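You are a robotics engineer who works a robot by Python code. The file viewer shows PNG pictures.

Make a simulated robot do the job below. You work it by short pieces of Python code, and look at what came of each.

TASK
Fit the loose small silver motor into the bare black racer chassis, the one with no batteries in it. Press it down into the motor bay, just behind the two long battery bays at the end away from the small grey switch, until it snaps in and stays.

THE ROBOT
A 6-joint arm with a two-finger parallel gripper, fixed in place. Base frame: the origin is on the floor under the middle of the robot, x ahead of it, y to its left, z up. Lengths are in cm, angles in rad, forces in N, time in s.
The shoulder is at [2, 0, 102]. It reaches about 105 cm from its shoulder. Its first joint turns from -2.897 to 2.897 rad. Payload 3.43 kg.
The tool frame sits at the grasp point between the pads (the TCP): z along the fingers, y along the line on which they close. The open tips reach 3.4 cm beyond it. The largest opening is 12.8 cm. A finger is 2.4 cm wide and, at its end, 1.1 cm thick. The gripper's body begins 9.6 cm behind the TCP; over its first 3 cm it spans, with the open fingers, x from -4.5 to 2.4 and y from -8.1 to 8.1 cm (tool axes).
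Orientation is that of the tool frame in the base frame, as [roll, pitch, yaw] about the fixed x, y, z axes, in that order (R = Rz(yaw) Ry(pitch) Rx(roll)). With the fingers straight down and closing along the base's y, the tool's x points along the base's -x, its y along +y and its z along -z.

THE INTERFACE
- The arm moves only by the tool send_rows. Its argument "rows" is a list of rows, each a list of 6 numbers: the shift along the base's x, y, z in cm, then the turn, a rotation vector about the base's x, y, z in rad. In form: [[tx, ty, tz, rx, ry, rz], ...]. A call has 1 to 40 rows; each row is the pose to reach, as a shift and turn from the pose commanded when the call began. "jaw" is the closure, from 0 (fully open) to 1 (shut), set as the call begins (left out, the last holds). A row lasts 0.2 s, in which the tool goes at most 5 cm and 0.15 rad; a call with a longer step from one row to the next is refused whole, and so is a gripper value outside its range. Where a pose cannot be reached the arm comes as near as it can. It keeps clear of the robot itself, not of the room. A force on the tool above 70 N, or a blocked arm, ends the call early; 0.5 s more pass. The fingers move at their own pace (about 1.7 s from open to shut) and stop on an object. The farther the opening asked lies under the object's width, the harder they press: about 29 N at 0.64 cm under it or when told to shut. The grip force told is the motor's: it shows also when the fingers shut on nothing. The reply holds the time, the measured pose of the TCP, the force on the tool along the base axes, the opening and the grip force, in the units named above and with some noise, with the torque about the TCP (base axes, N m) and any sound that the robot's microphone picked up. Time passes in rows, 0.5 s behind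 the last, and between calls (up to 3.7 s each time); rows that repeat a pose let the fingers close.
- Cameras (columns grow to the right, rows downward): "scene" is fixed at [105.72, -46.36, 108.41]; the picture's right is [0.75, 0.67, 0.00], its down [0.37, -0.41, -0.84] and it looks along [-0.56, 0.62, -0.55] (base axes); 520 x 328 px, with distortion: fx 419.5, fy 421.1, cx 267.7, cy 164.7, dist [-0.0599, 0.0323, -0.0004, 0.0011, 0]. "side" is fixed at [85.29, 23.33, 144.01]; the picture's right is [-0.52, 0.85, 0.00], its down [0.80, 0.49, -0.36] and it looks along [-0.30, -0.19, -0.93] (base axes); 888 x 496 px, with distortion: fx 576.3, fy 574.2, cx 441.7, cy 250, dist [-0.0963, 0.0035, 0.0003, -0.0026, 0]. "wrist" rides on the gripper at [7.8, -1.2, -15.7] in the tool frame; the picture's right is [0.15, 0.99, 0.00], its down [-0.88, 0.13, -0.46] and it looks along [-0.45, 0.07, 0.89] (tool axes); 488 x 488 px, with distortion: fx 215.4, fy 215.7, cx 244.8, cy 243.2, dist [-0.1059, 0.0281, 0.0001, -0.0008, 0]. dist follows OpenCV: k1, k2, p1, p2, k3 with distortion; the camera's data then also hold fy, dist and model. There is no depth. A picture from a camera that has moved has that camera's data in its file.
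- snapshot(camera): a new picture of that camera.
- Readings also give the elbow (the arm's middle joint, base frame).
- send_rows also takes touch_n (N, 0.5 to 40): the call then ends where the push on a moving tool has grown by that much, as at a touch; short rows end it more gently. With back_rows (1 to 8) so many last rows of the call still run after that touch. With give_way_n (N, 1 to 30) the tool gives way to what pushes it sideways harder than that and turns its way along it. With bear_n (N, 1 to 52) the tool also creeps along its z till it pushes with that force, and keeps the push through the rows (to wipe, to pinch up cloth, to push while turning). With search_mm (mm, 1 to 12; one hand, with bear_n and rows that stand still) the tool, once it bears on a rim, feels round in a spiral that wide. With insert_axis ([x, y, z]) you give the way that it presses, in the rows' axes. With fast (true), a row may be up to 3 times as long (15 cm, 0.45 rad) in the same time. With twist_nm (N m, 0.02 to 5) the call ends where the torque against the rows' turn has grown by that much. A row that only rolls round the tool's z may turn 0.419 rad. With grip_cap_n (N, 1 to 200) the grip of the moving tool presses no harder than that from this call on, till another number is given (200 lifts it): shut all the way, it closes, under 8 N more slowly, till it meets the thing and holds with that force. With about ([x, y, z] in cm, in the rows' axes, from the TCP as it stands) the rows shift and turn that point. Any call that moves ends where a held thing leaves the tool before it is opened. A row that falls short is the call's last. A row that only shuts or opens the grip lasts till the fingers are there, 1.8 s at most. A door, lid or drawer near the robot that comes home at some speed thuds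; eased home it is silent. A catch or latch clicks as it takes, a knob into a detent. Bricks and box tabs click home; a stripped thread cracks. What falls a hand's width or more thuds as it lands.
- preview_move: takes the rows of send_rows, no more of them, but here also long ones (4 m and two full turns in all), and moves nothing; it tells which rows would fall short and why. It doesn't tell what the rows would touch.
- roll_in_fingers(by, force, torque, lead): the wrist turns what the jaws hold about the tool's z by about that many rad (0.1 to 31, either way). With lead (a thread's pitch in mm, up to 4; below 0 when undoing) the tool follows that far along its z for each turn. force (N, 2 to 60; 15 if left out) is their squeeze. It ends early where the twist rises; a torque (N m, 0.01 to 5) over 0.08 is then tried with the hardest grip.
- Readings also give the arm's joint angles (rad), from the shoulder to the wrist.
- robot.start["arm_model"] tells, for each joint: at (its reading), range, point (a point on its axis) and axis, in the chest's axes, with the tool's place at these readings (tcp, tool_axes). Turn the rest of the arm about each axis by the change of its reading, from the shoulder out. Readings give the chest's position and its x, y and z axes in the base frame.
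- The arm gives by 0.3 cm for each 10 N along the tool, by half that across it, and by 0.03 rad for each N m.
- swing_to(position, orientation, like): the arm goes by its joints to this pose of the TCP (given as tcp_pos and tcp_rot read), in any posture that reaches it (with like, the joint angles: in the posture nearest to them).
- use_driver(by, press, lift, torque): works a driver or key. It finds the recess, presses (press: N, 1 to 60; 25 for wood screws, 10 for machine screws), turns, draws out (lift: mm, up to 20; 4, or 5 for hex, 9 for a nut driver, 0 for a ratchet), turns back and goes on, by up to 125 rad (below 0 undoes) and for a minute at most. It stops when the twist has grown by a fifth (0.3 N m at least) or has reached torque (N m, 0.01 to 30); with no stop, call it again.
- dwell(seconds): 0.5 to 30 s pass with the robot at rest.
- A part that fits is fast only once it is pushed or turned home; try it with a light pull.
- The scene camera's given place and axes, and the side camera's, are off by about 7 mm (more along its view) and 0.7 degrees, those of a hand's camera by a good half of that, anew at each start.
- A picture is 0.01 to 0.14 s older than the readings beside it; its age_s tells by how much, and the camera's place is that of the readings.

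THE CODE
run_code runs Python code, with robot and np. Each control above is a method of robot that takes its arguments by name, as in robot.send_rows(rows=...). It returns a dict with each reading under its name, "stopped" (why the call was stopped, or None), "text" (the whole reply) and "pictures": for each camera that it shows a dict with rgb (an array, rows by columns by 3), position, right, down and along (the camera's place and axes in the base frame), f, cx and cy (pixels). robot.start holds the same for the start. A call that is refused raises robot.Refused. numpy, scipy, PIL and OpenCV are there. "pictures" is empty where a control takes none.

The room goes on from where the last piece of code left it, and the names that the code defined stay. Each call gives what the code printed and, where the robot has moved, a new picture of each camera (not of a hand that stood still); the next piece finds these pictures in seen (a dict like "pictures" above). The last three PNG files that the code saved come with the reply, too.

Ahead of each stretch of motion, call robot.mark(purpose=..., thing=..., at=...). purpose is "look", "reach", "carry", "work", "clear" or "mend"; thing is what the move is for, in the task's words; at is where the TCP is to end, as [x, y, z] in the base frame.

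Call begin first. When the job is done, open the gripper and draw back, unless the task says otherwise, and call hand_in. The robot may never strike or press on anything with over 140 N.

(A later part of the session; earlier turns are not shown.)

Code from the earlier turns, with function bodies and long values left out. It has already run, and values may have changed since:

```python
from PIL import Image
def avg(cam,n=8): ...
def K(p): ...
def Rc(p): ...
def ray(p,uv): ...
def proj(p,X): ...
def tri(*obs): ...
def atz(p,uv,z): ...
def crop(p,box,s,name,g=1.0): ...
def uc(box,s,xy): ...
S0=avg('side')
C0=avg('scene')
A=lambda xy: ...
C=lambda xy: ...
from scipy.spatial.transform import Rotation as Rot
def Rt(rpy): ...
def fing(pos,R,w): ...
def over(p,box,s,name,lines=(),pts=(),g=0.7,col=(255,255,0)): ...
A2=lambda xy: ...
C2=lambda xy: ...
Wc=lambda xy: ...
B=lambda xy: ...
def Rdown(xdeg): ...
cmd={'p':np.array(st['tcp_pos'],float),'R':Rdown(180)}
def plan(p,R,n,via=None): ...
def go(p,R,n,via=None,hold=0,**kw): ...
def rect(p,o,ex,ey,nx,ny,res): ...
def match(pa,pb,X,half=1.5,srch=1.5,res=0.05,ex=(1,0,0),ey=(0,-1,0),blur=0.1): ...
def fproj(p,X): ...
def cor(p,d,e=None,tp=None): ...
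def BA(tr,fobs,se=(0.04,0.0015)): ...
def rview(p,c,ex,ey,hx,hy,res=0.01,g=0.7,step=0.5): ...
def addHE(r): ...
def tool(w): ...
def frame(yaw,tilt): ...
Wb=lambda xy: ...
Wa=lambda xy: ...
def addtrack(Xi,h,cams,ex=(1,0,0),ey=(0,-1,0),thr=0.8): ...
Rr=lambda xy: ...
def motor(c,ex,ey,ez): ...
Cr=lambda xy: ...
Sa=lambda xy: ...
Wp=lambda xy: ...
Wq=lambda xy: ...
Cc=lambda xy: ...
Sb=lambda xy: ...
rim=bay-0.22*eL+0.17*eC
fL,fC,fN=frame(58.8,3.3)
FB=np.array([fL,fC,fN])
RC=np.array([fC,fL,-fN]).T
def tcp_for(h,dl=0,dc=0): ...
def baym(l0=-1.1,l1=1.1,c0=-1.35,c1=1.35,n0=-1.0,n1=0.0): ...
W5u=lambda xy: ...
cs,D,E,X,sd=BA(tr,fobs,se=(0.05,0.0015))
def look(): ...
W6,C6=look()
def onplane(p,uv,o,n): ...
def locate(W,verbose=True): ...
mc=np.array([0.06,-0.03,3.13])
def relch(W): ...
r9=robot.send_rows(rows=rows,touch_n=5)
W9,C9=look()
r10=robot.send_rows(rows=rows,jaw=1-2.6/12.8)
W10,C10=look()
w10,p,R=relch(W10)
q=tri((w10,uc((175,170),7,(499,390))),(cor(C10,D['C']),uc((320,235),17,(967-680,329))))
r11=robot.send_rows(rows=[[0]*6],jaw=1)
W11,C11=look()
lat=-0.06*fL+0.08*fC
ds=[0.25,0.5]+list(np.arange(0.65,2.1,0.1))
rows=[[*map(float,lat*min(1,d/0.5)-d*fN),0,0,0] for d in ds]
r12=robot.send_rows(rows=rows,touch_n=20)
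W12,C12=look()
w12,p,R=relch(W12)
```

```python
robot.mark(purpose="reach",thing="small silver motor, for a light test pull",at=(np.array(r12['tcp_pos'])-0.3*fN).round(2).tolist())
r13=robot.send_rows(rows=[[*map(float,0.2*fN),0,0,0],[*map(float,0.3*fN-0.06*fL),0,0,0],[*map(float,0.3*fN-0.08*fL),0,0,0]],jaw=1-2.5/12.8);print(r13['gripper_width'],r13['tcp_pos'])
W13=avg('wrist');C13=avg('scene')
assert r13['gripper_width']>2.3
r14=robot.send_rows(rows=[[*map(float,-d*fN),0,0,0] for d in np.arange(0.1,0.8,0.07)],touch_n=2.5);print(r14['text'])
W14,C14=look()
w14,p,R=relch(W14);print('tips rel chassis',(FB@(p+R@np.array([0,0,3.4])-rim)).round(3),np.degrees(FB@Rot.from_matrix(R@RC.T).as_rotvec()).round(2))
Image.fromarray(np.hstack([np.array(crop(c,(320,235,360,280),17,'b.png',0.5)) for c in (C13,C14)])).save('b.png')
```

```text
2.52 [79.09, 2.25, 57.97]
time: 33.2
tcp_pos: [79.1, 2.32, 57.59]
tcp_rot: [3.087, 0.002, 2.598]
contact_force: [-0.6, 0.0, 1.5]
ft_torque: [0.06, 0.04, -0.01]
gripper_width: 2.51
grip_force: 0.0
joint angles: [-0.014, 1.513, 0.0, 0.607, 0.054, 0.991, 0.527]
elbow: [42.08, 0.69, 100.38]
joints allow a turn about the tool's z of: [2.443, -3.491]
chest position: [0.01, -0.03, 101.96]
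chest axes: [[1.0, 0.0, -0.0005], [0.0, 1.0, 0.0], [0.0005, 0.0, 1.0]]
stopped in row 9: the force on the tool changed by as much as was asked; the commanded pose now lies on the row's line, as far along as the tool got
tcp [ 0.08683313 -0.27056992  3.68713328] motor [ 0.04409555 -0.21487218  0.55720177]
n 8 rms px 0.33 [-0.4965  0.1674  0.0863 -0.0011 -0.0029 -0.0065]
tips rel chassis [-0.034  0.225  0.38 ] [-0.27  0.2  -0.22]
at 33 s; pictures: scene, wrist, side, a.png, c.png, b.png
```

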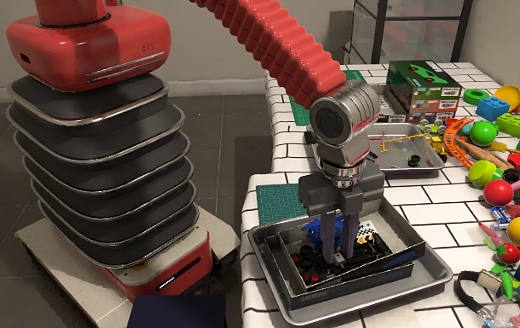

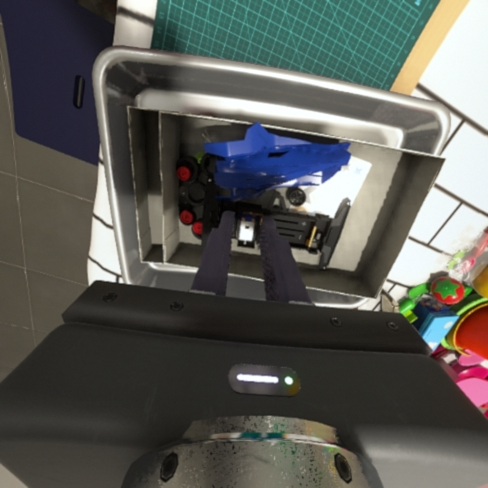

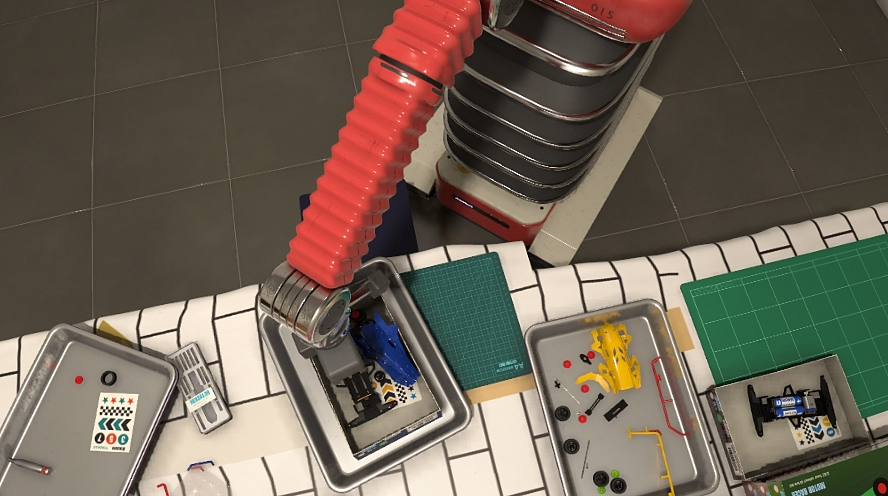

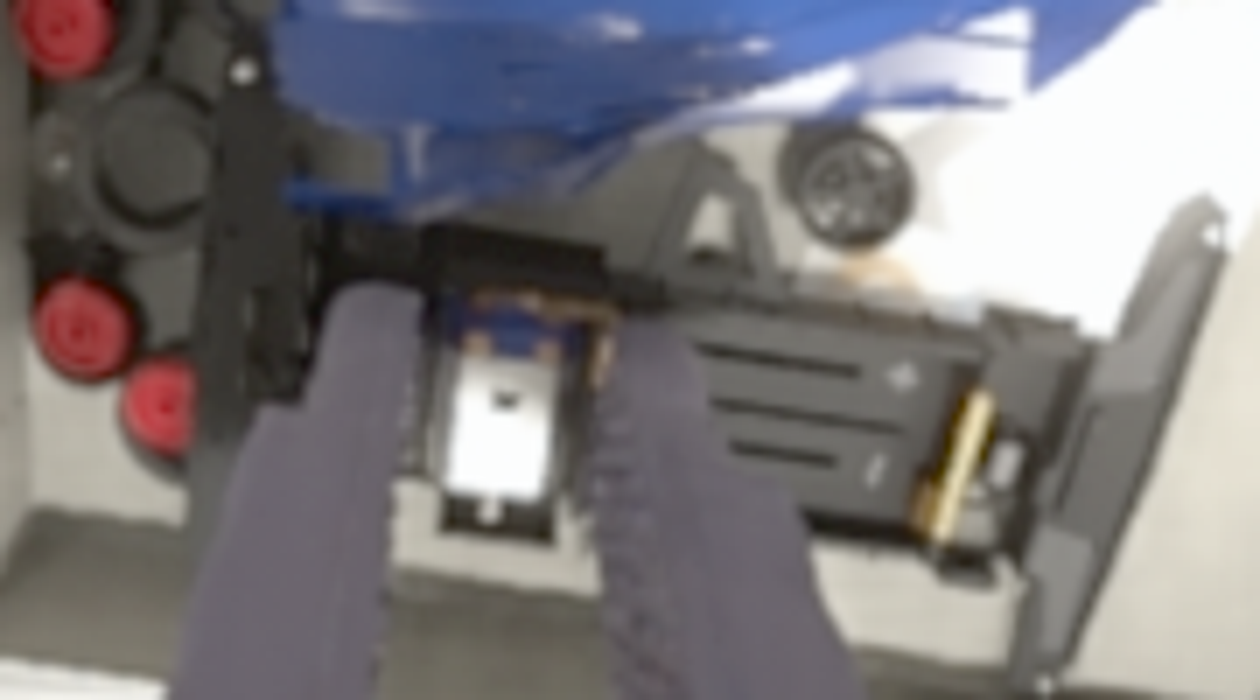

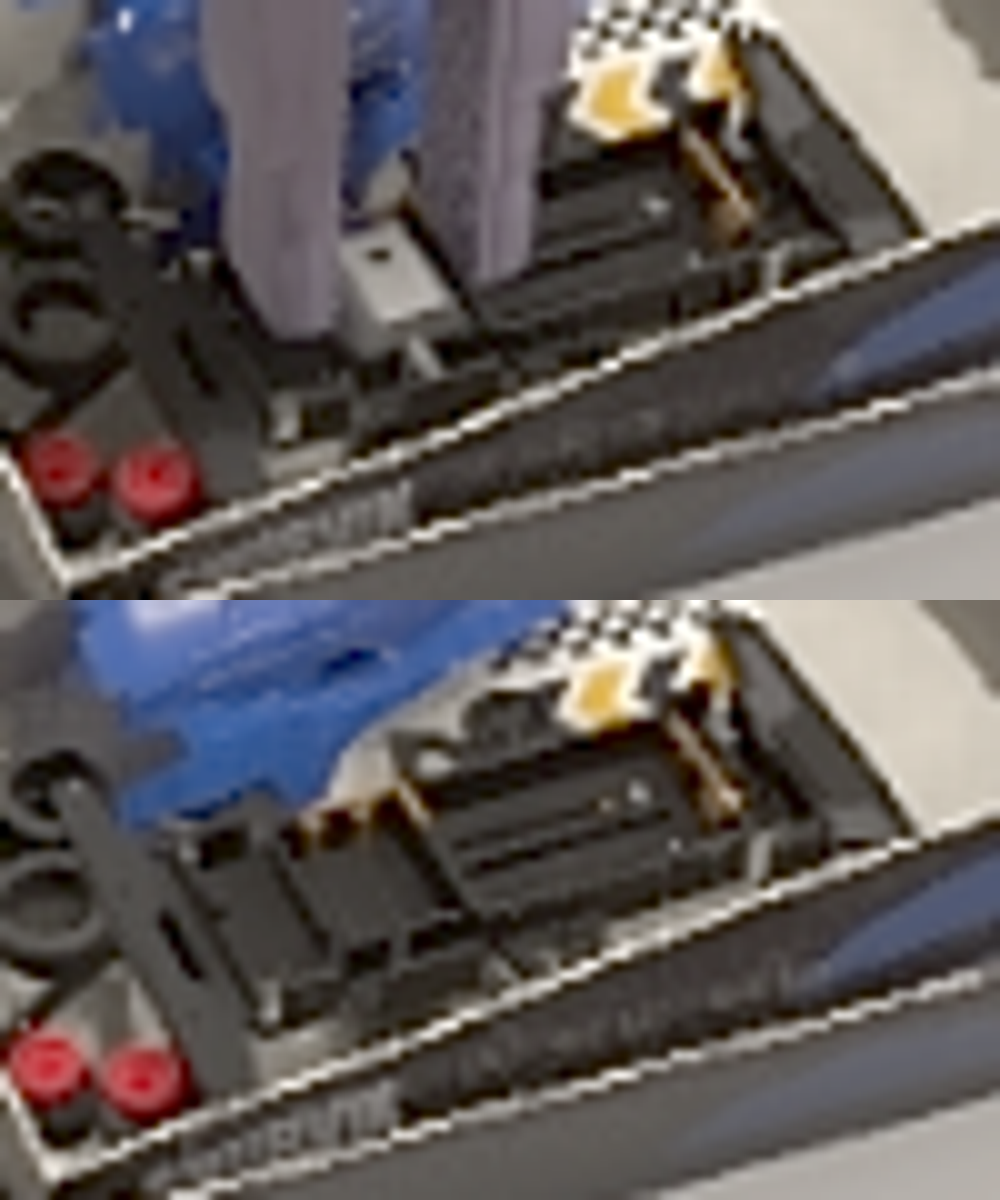

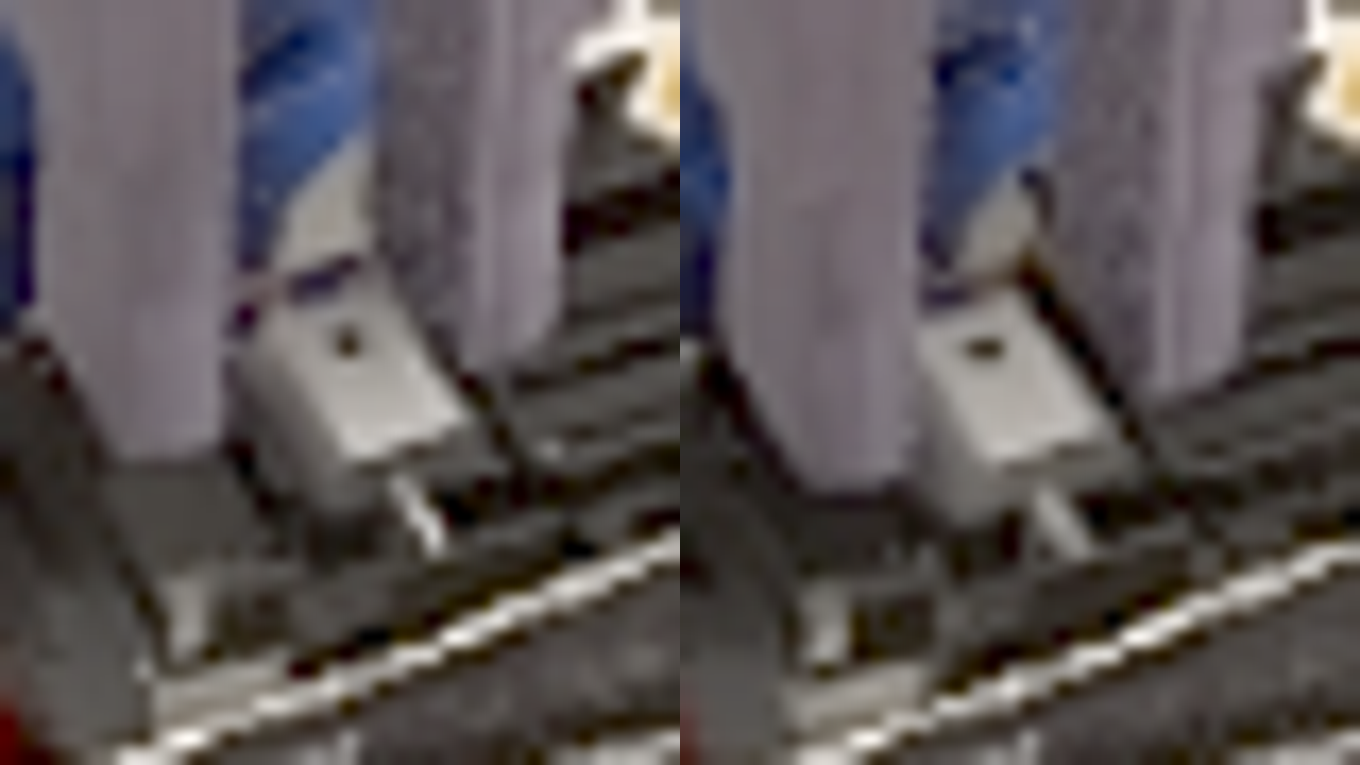

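```python
S14=avg('side')
Image.fromarray(np.hstack([np.array(crop(c,(340,290,430,400),7,'b.png',0.6)) for c in (S0,S14)])).save('a.png')
Image.fromarray(np.vstack([np.hstack([np.array(crop(c,(165,100,375,270),4,'b.png',0.6)) for c in cc]) for cc in ((W6,W12),(W13,W14))])).save('b.png')
Image.fromarray(np.vstack([np.hstack([np.array(crop(c,(270,195,430,305),5,'c.png',0.6)) for c in cc]) for cc in ((C0,C12),(C13,C14))])).save('c.png')
print(r13['text'])
```

```text
time: 31.0
tcp_pos: [79.09, 2.25, 57.97]
tcp_rot: [3.087, 0.002, 2.598]
contact_force: [-0.4, -0.4, -0.2]
ft_torque: [0.01, 0.0, 0.0]
gripper_width: 2.52
grip_force: 0.1
joint angles: [-0.014, 1.496, 0.0, 0.632, 0.054, 0.984, 0.527]
elbow: [42.3, 0.22, 101.11]
joints allow a turn about the tool's z of: [2.443, -3.491]
chest position: [0.01, -0.03, 101.96]
chest axes: [[1.0, 0.0, -0.0006], [0.0, 1.0, 0.0], [0.0006, 0.0, 1.0]]
at 33 s; pictures: a.png, b.png, c.png
```

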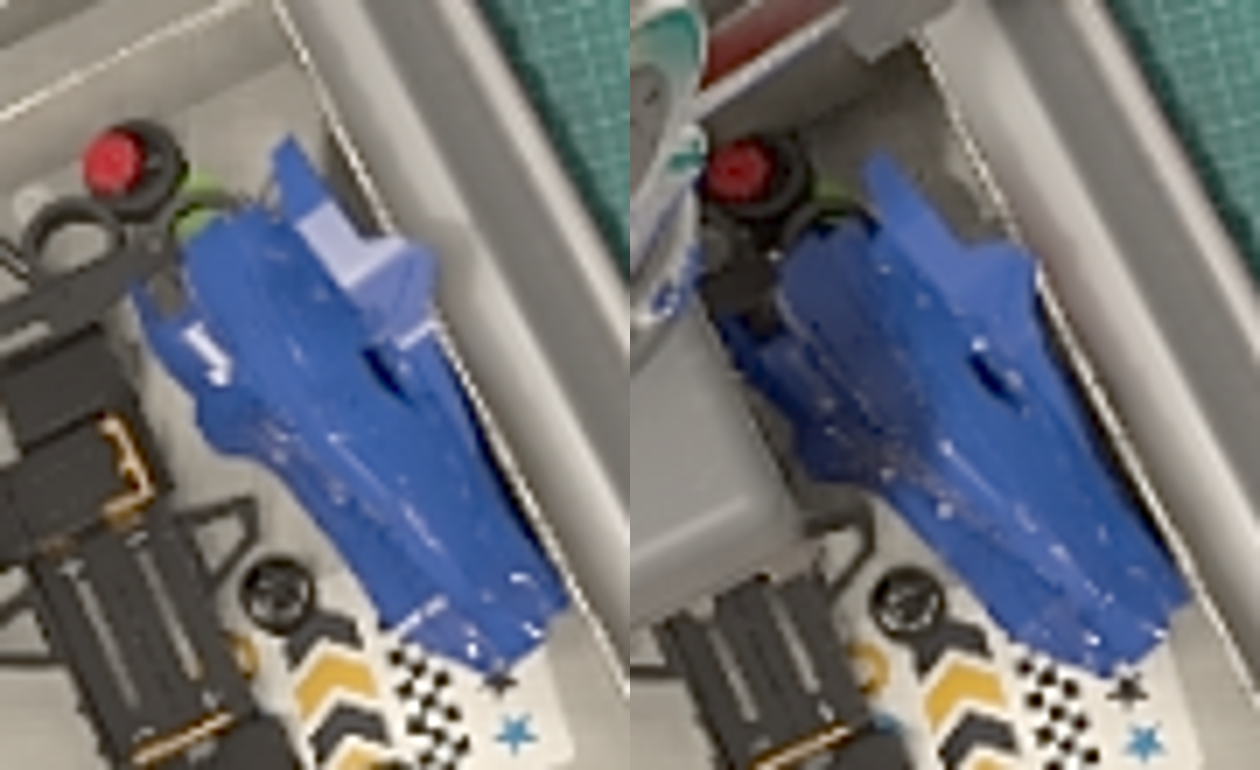

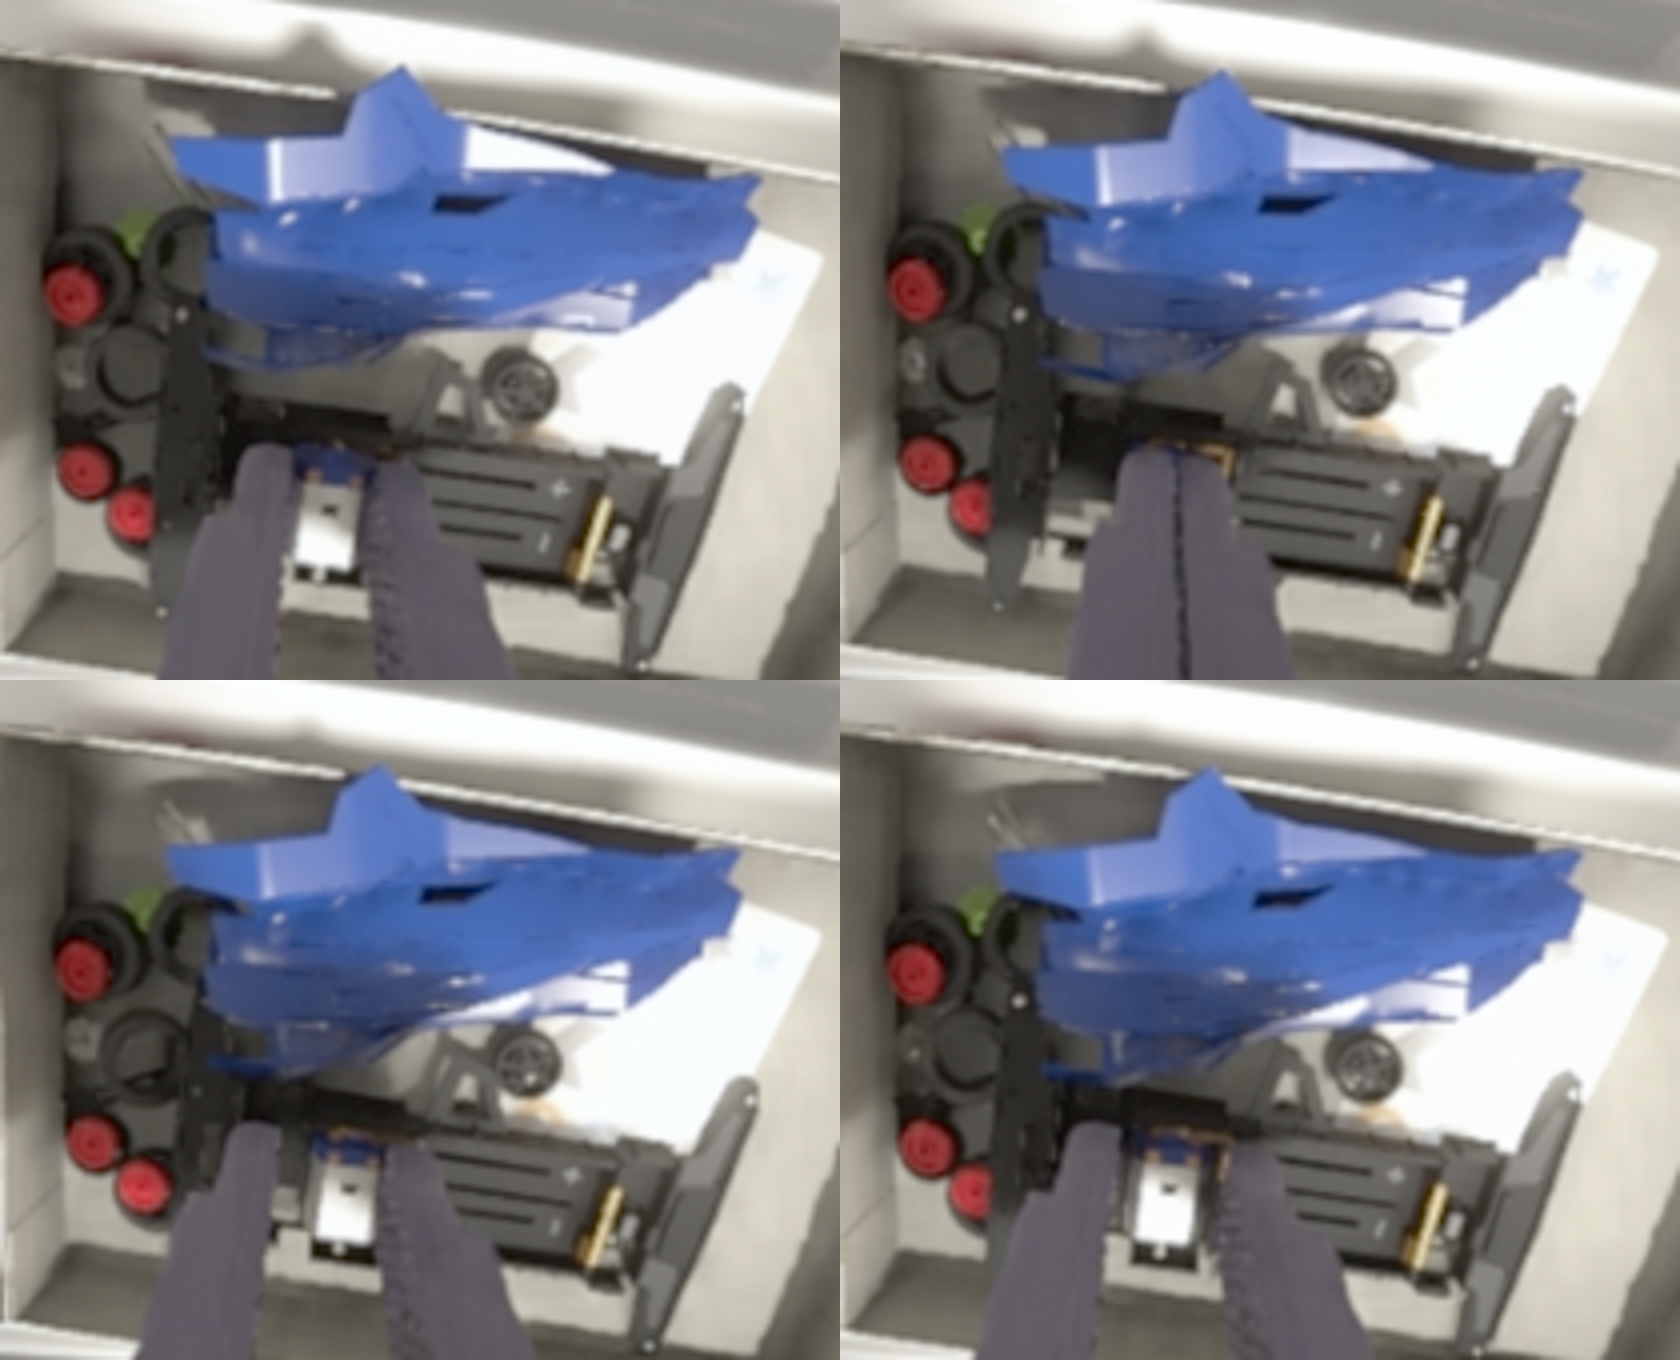

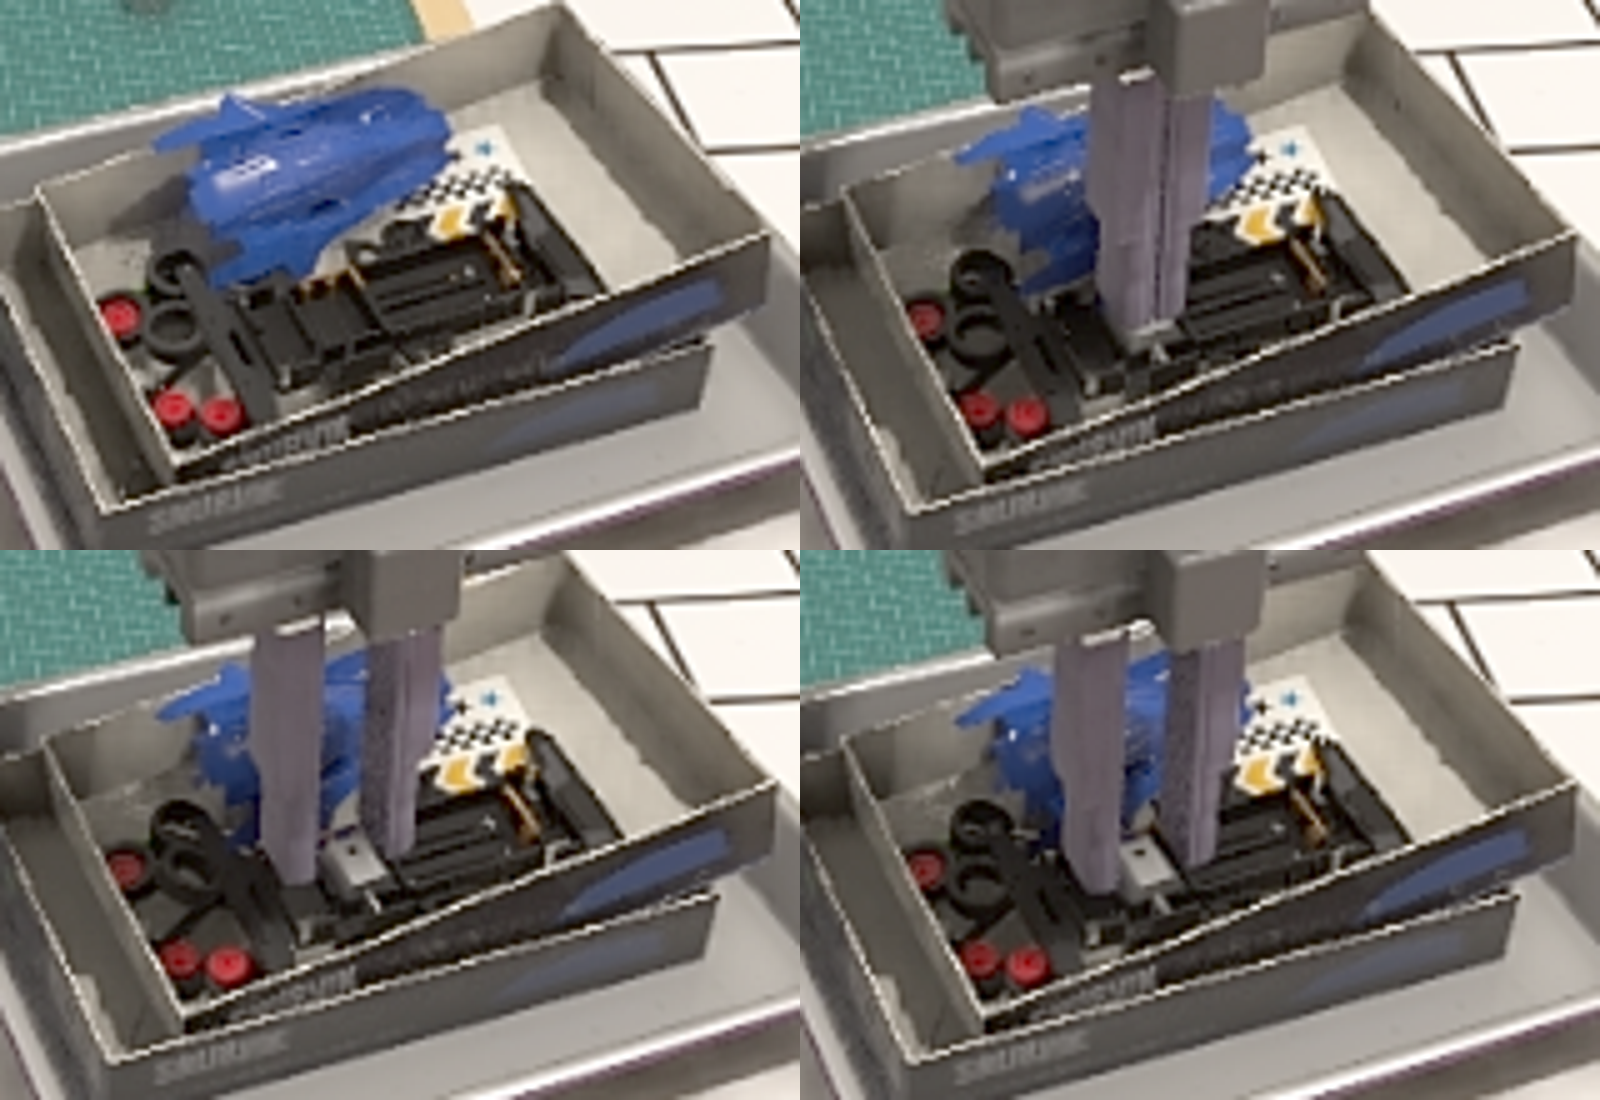

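```python
end=np.array(r14['tcp_pos'])+np.array([-7,-9,17])
robot.mark(purpose="clear",thing="small silver motor, fitted in the chassis",at=end.round(2).tolist())
r15=robot.send_rows(rows=[[*map(float,d*fN),0,0,0] for d in (0.05,0.12,0.22,0.4,0.8,1.6,2.8,4.0,5.0)]);print(r15['text'])
W15,C15=look()
w15,p,R=relch(W15)
Image.fromarray(np.hstack([np.array(crop(c,(165,100,375,270),4,'b.png',0.6)) for c in (W14,W15)])).save('b.png')
```

```text
time: 35.3
tcp_pos: [79.13, 2.01, 62.46]
tcp_rot: [3.087, 0.004, 2.598]
contact_force: [0.1, -0.7, -0.5]
ft_torque: [0.02, -0.02, 0.02]
gripper_width: 2.53
grip_force: 0.1
joint angles: [-0.01, 1.388, 0.0, 0.731, 0.054, 0.99, 0.525]
elbow: [41.81, 0.43, 105.12]
joints allow a turn about the tool's z of: [2.443, -3.491]
chest position: [0.01, -0.03, 101.96]
chest axes: [[1.0, 0.0, -0.0006], [0.0, 1.0, 0.0], [0.0006, 0.0, 1.0]]
tcp [ 0.07748758 -0.31502602  8.64079448] motor [ 0.03401633 -0.26159461  5.51083357]
n 8 rms px 0.45 [-0.3779  0.256   0.0907 -0.007  -0.005   0.0009]
at 35 s; pictures: scene, wrist, side, a.png, c.png, b.png
```

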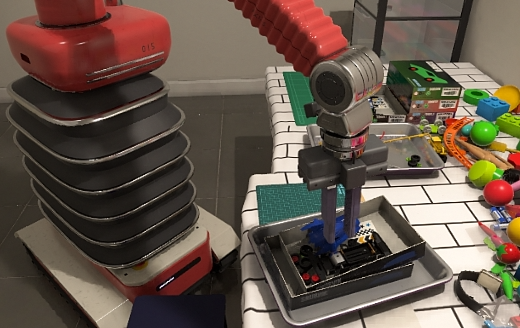

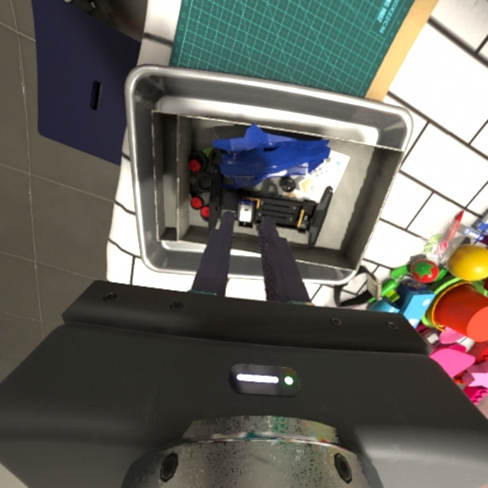

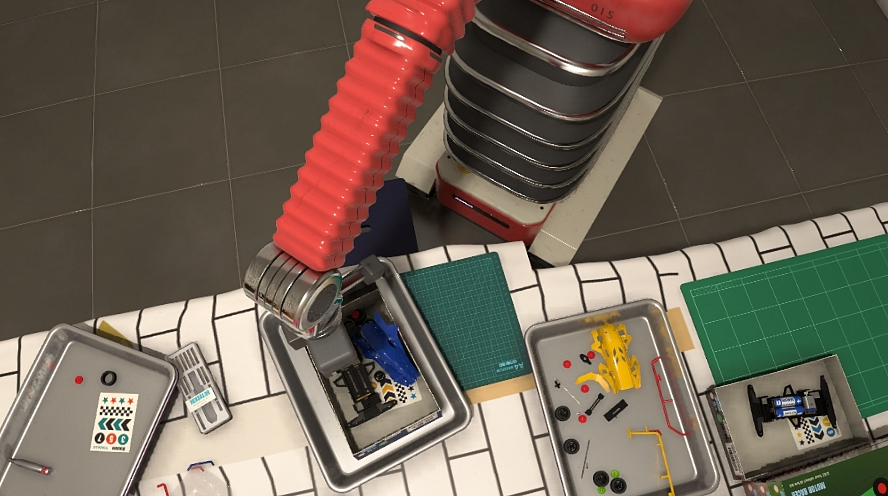

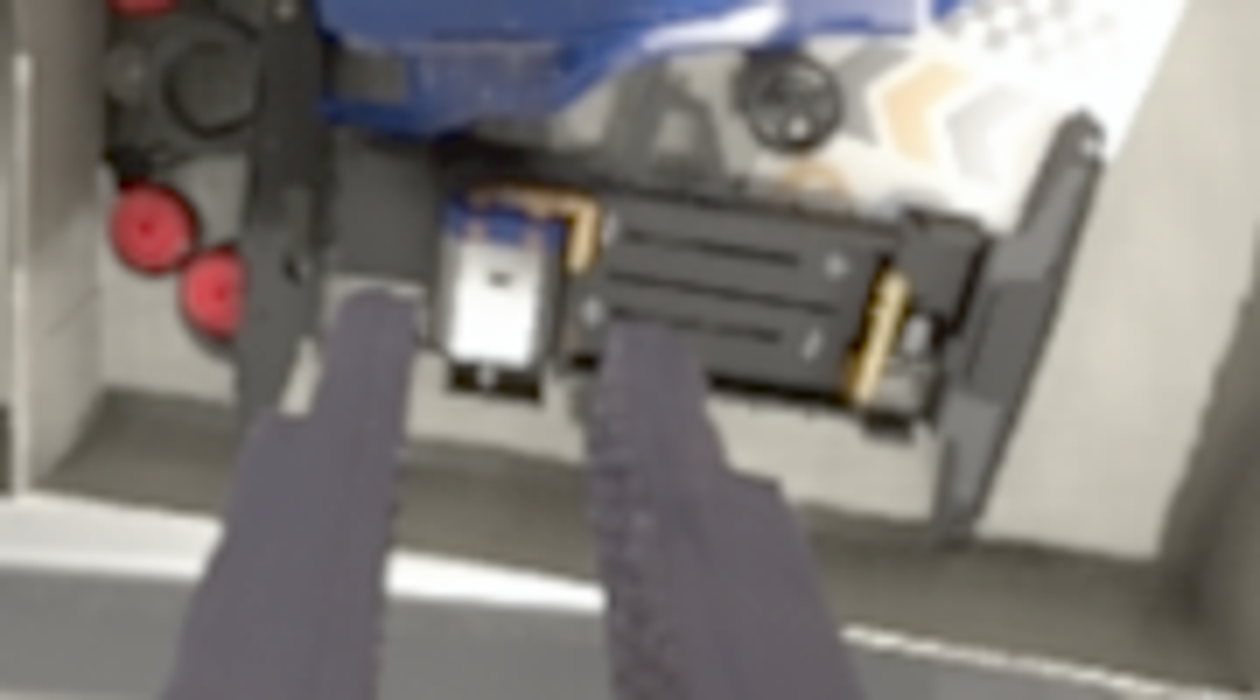

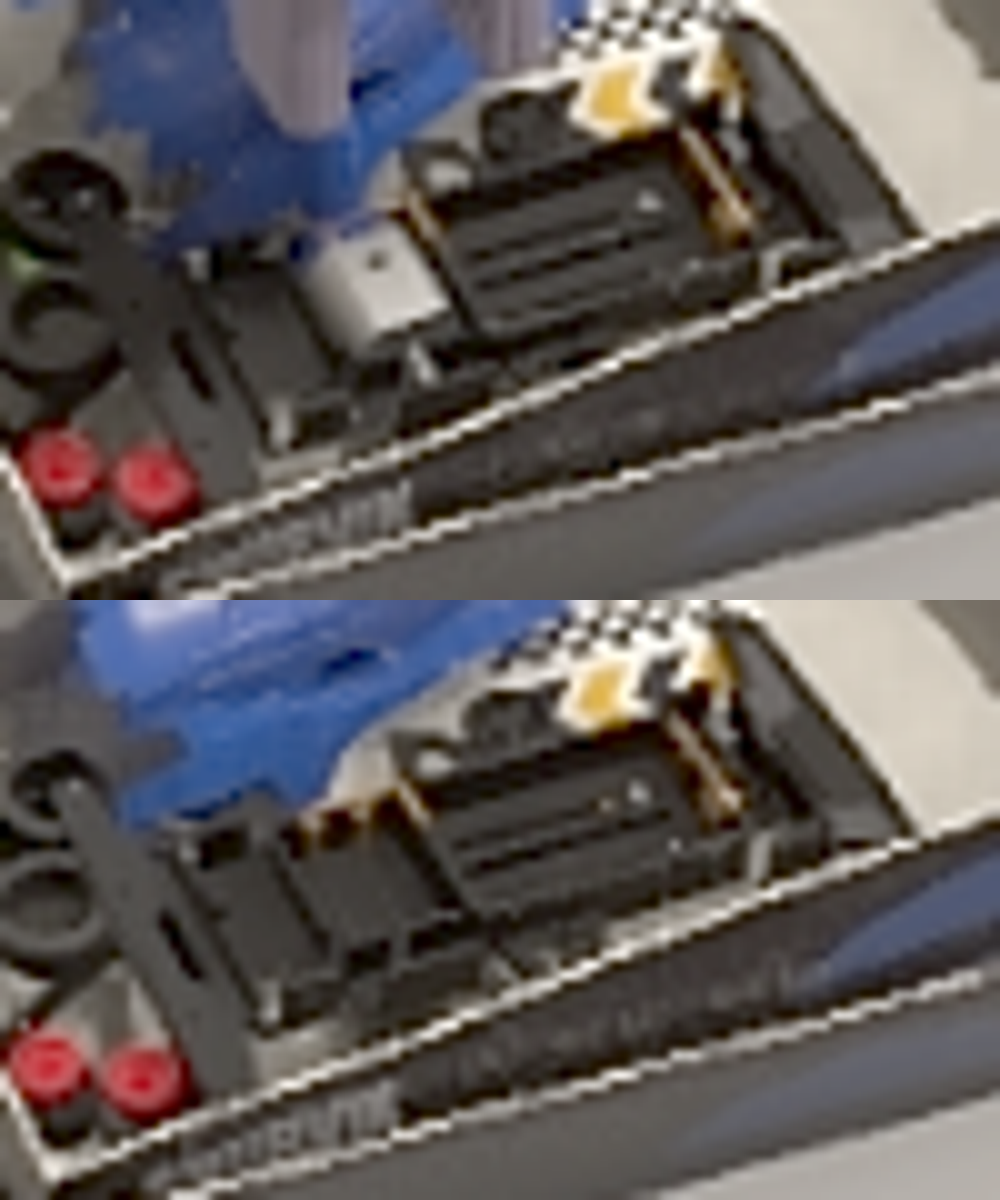

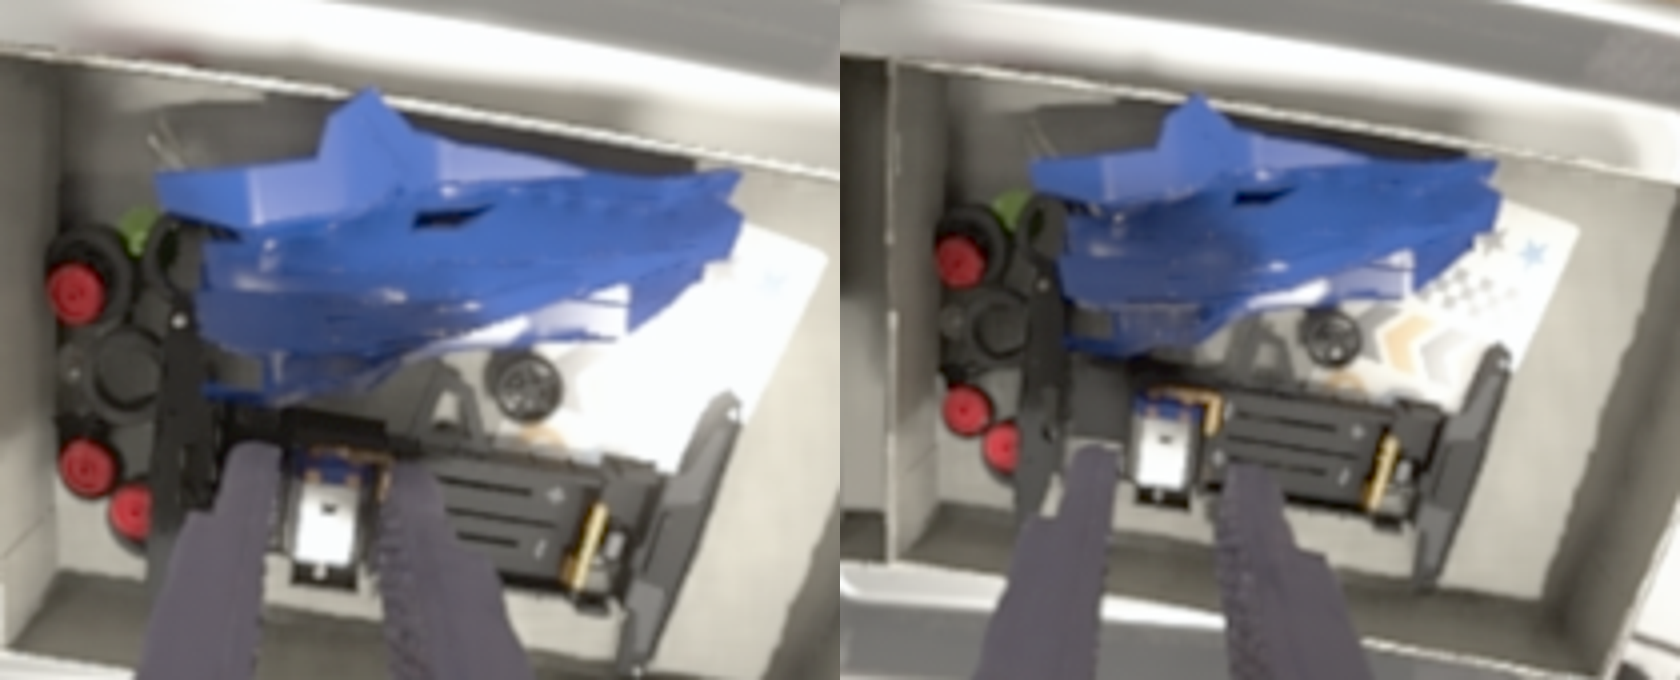

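```python
cmd['p']=np.array(r15['tcp_pos']);cmd['R']=RC
r16=go(end,RC,8,via=cmd['p']+[0,-1,7],jaw=0)
S16=avg('side');C16=avg('scene')
Image.fromarray(np.hstack([np.array(crop(c,(285,265,450,465),4,'b.png',0.6)) for c in (S0,S16)])).save('a.png')
Image.fromarray(np.vstack([np.array(crop(c,(270,195,430,305),6,'c.png',0.6)) for c in (C0,C16)])).save('c.png')
crop(S16,(312,312,404,432),9,'b.png',0.55)
```

```text
time: 37.3
tcp_pos: [71.84, -6.91, 74.71]
tcp_rot: [3.085, 0.002, 2.598]
contact_force: [-0.6, -0.6, 0.8]
ft_torque: [0.01, 0.03, 0.01]
gripper_width: 12.78
grip_force: 0.1
joint angles: [0.117, 0.969, 0.0, 1.258, 0.065, 0.888, 0.386]
elbow: [36.83, -4.22, 121.11]
joints allow a turn about the tool's z of: [2.618, -3.316]
chest position: [0.0, -0.03, 101.96]
chest axes: [[1.0, 0.0, -0.0005], [0.0, 1.0, 0.0], [0.0005, 0.0, 1.0]]
at 37 s; pictures: scene, wrist, side, a.png, c.png, b.png
```

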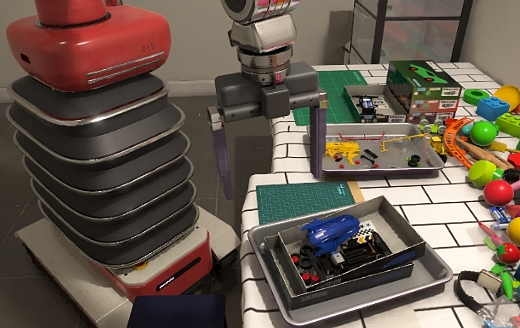

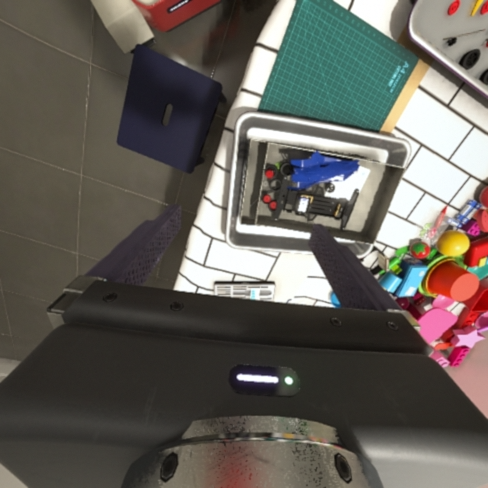

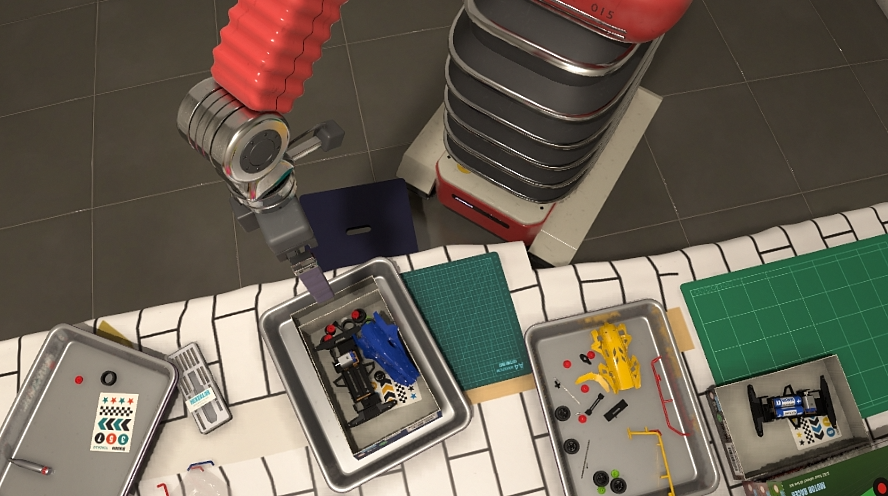

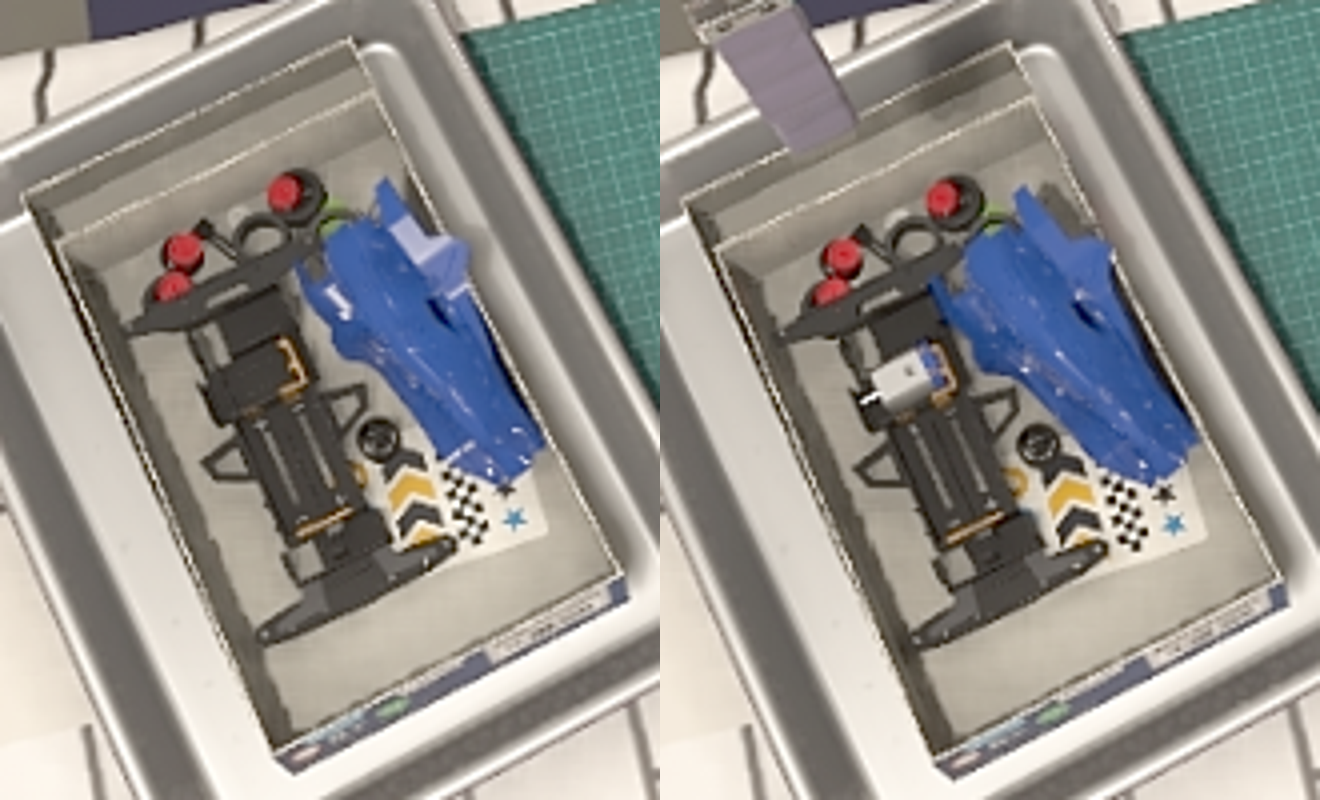

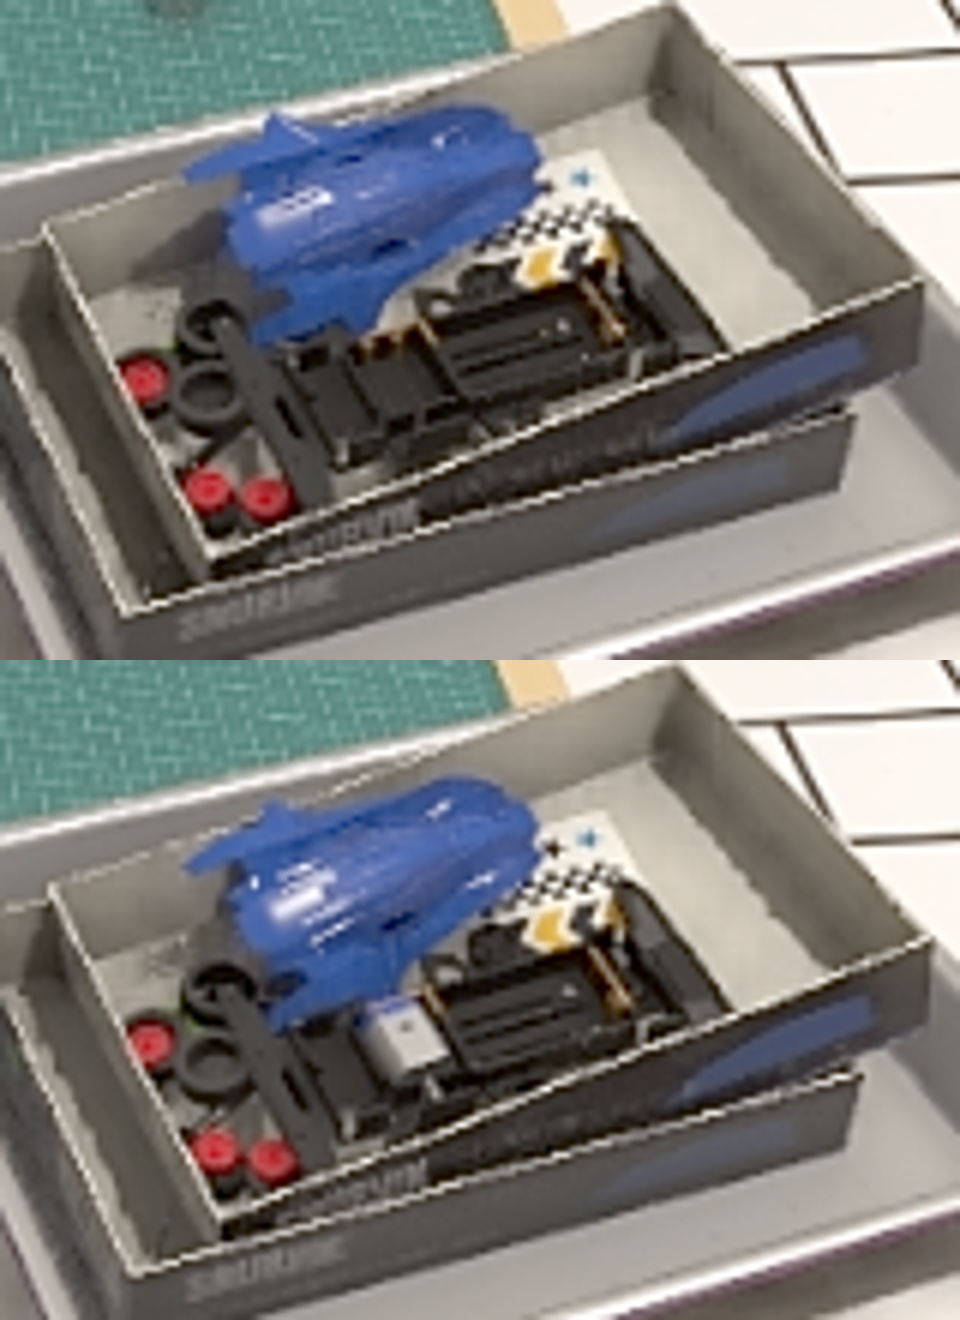

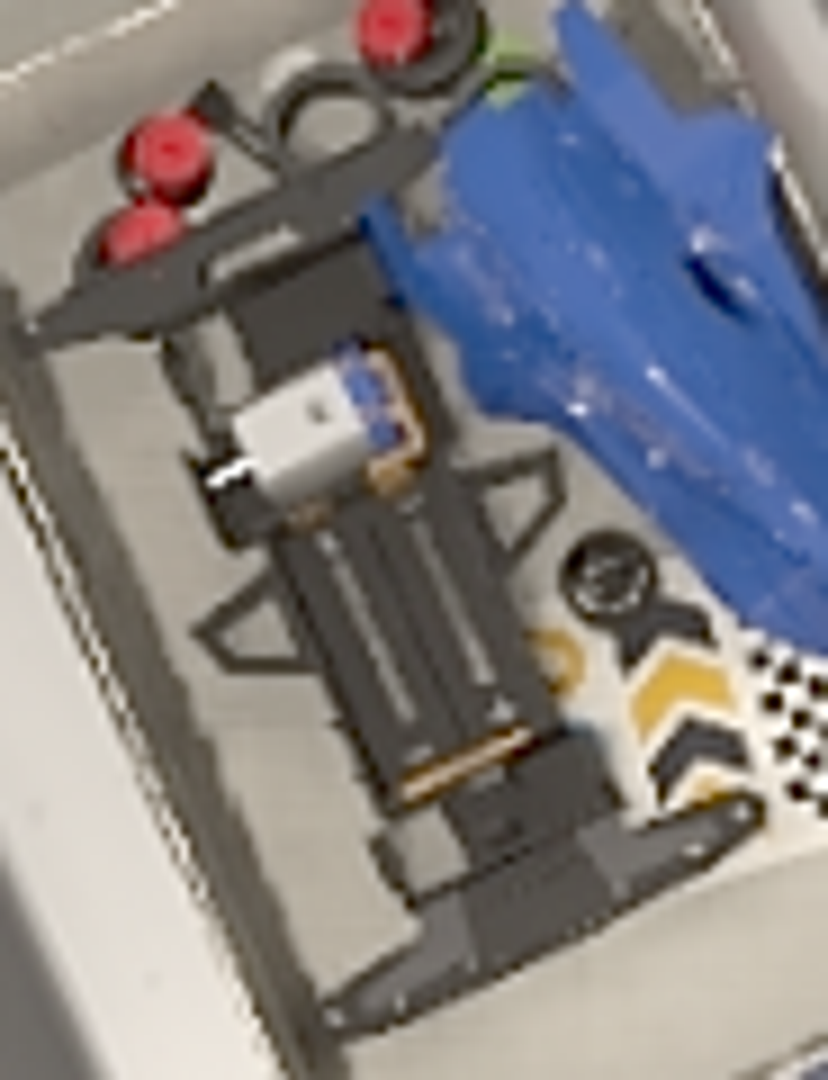

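Request:
hand_in()

```text
Handed in.
```

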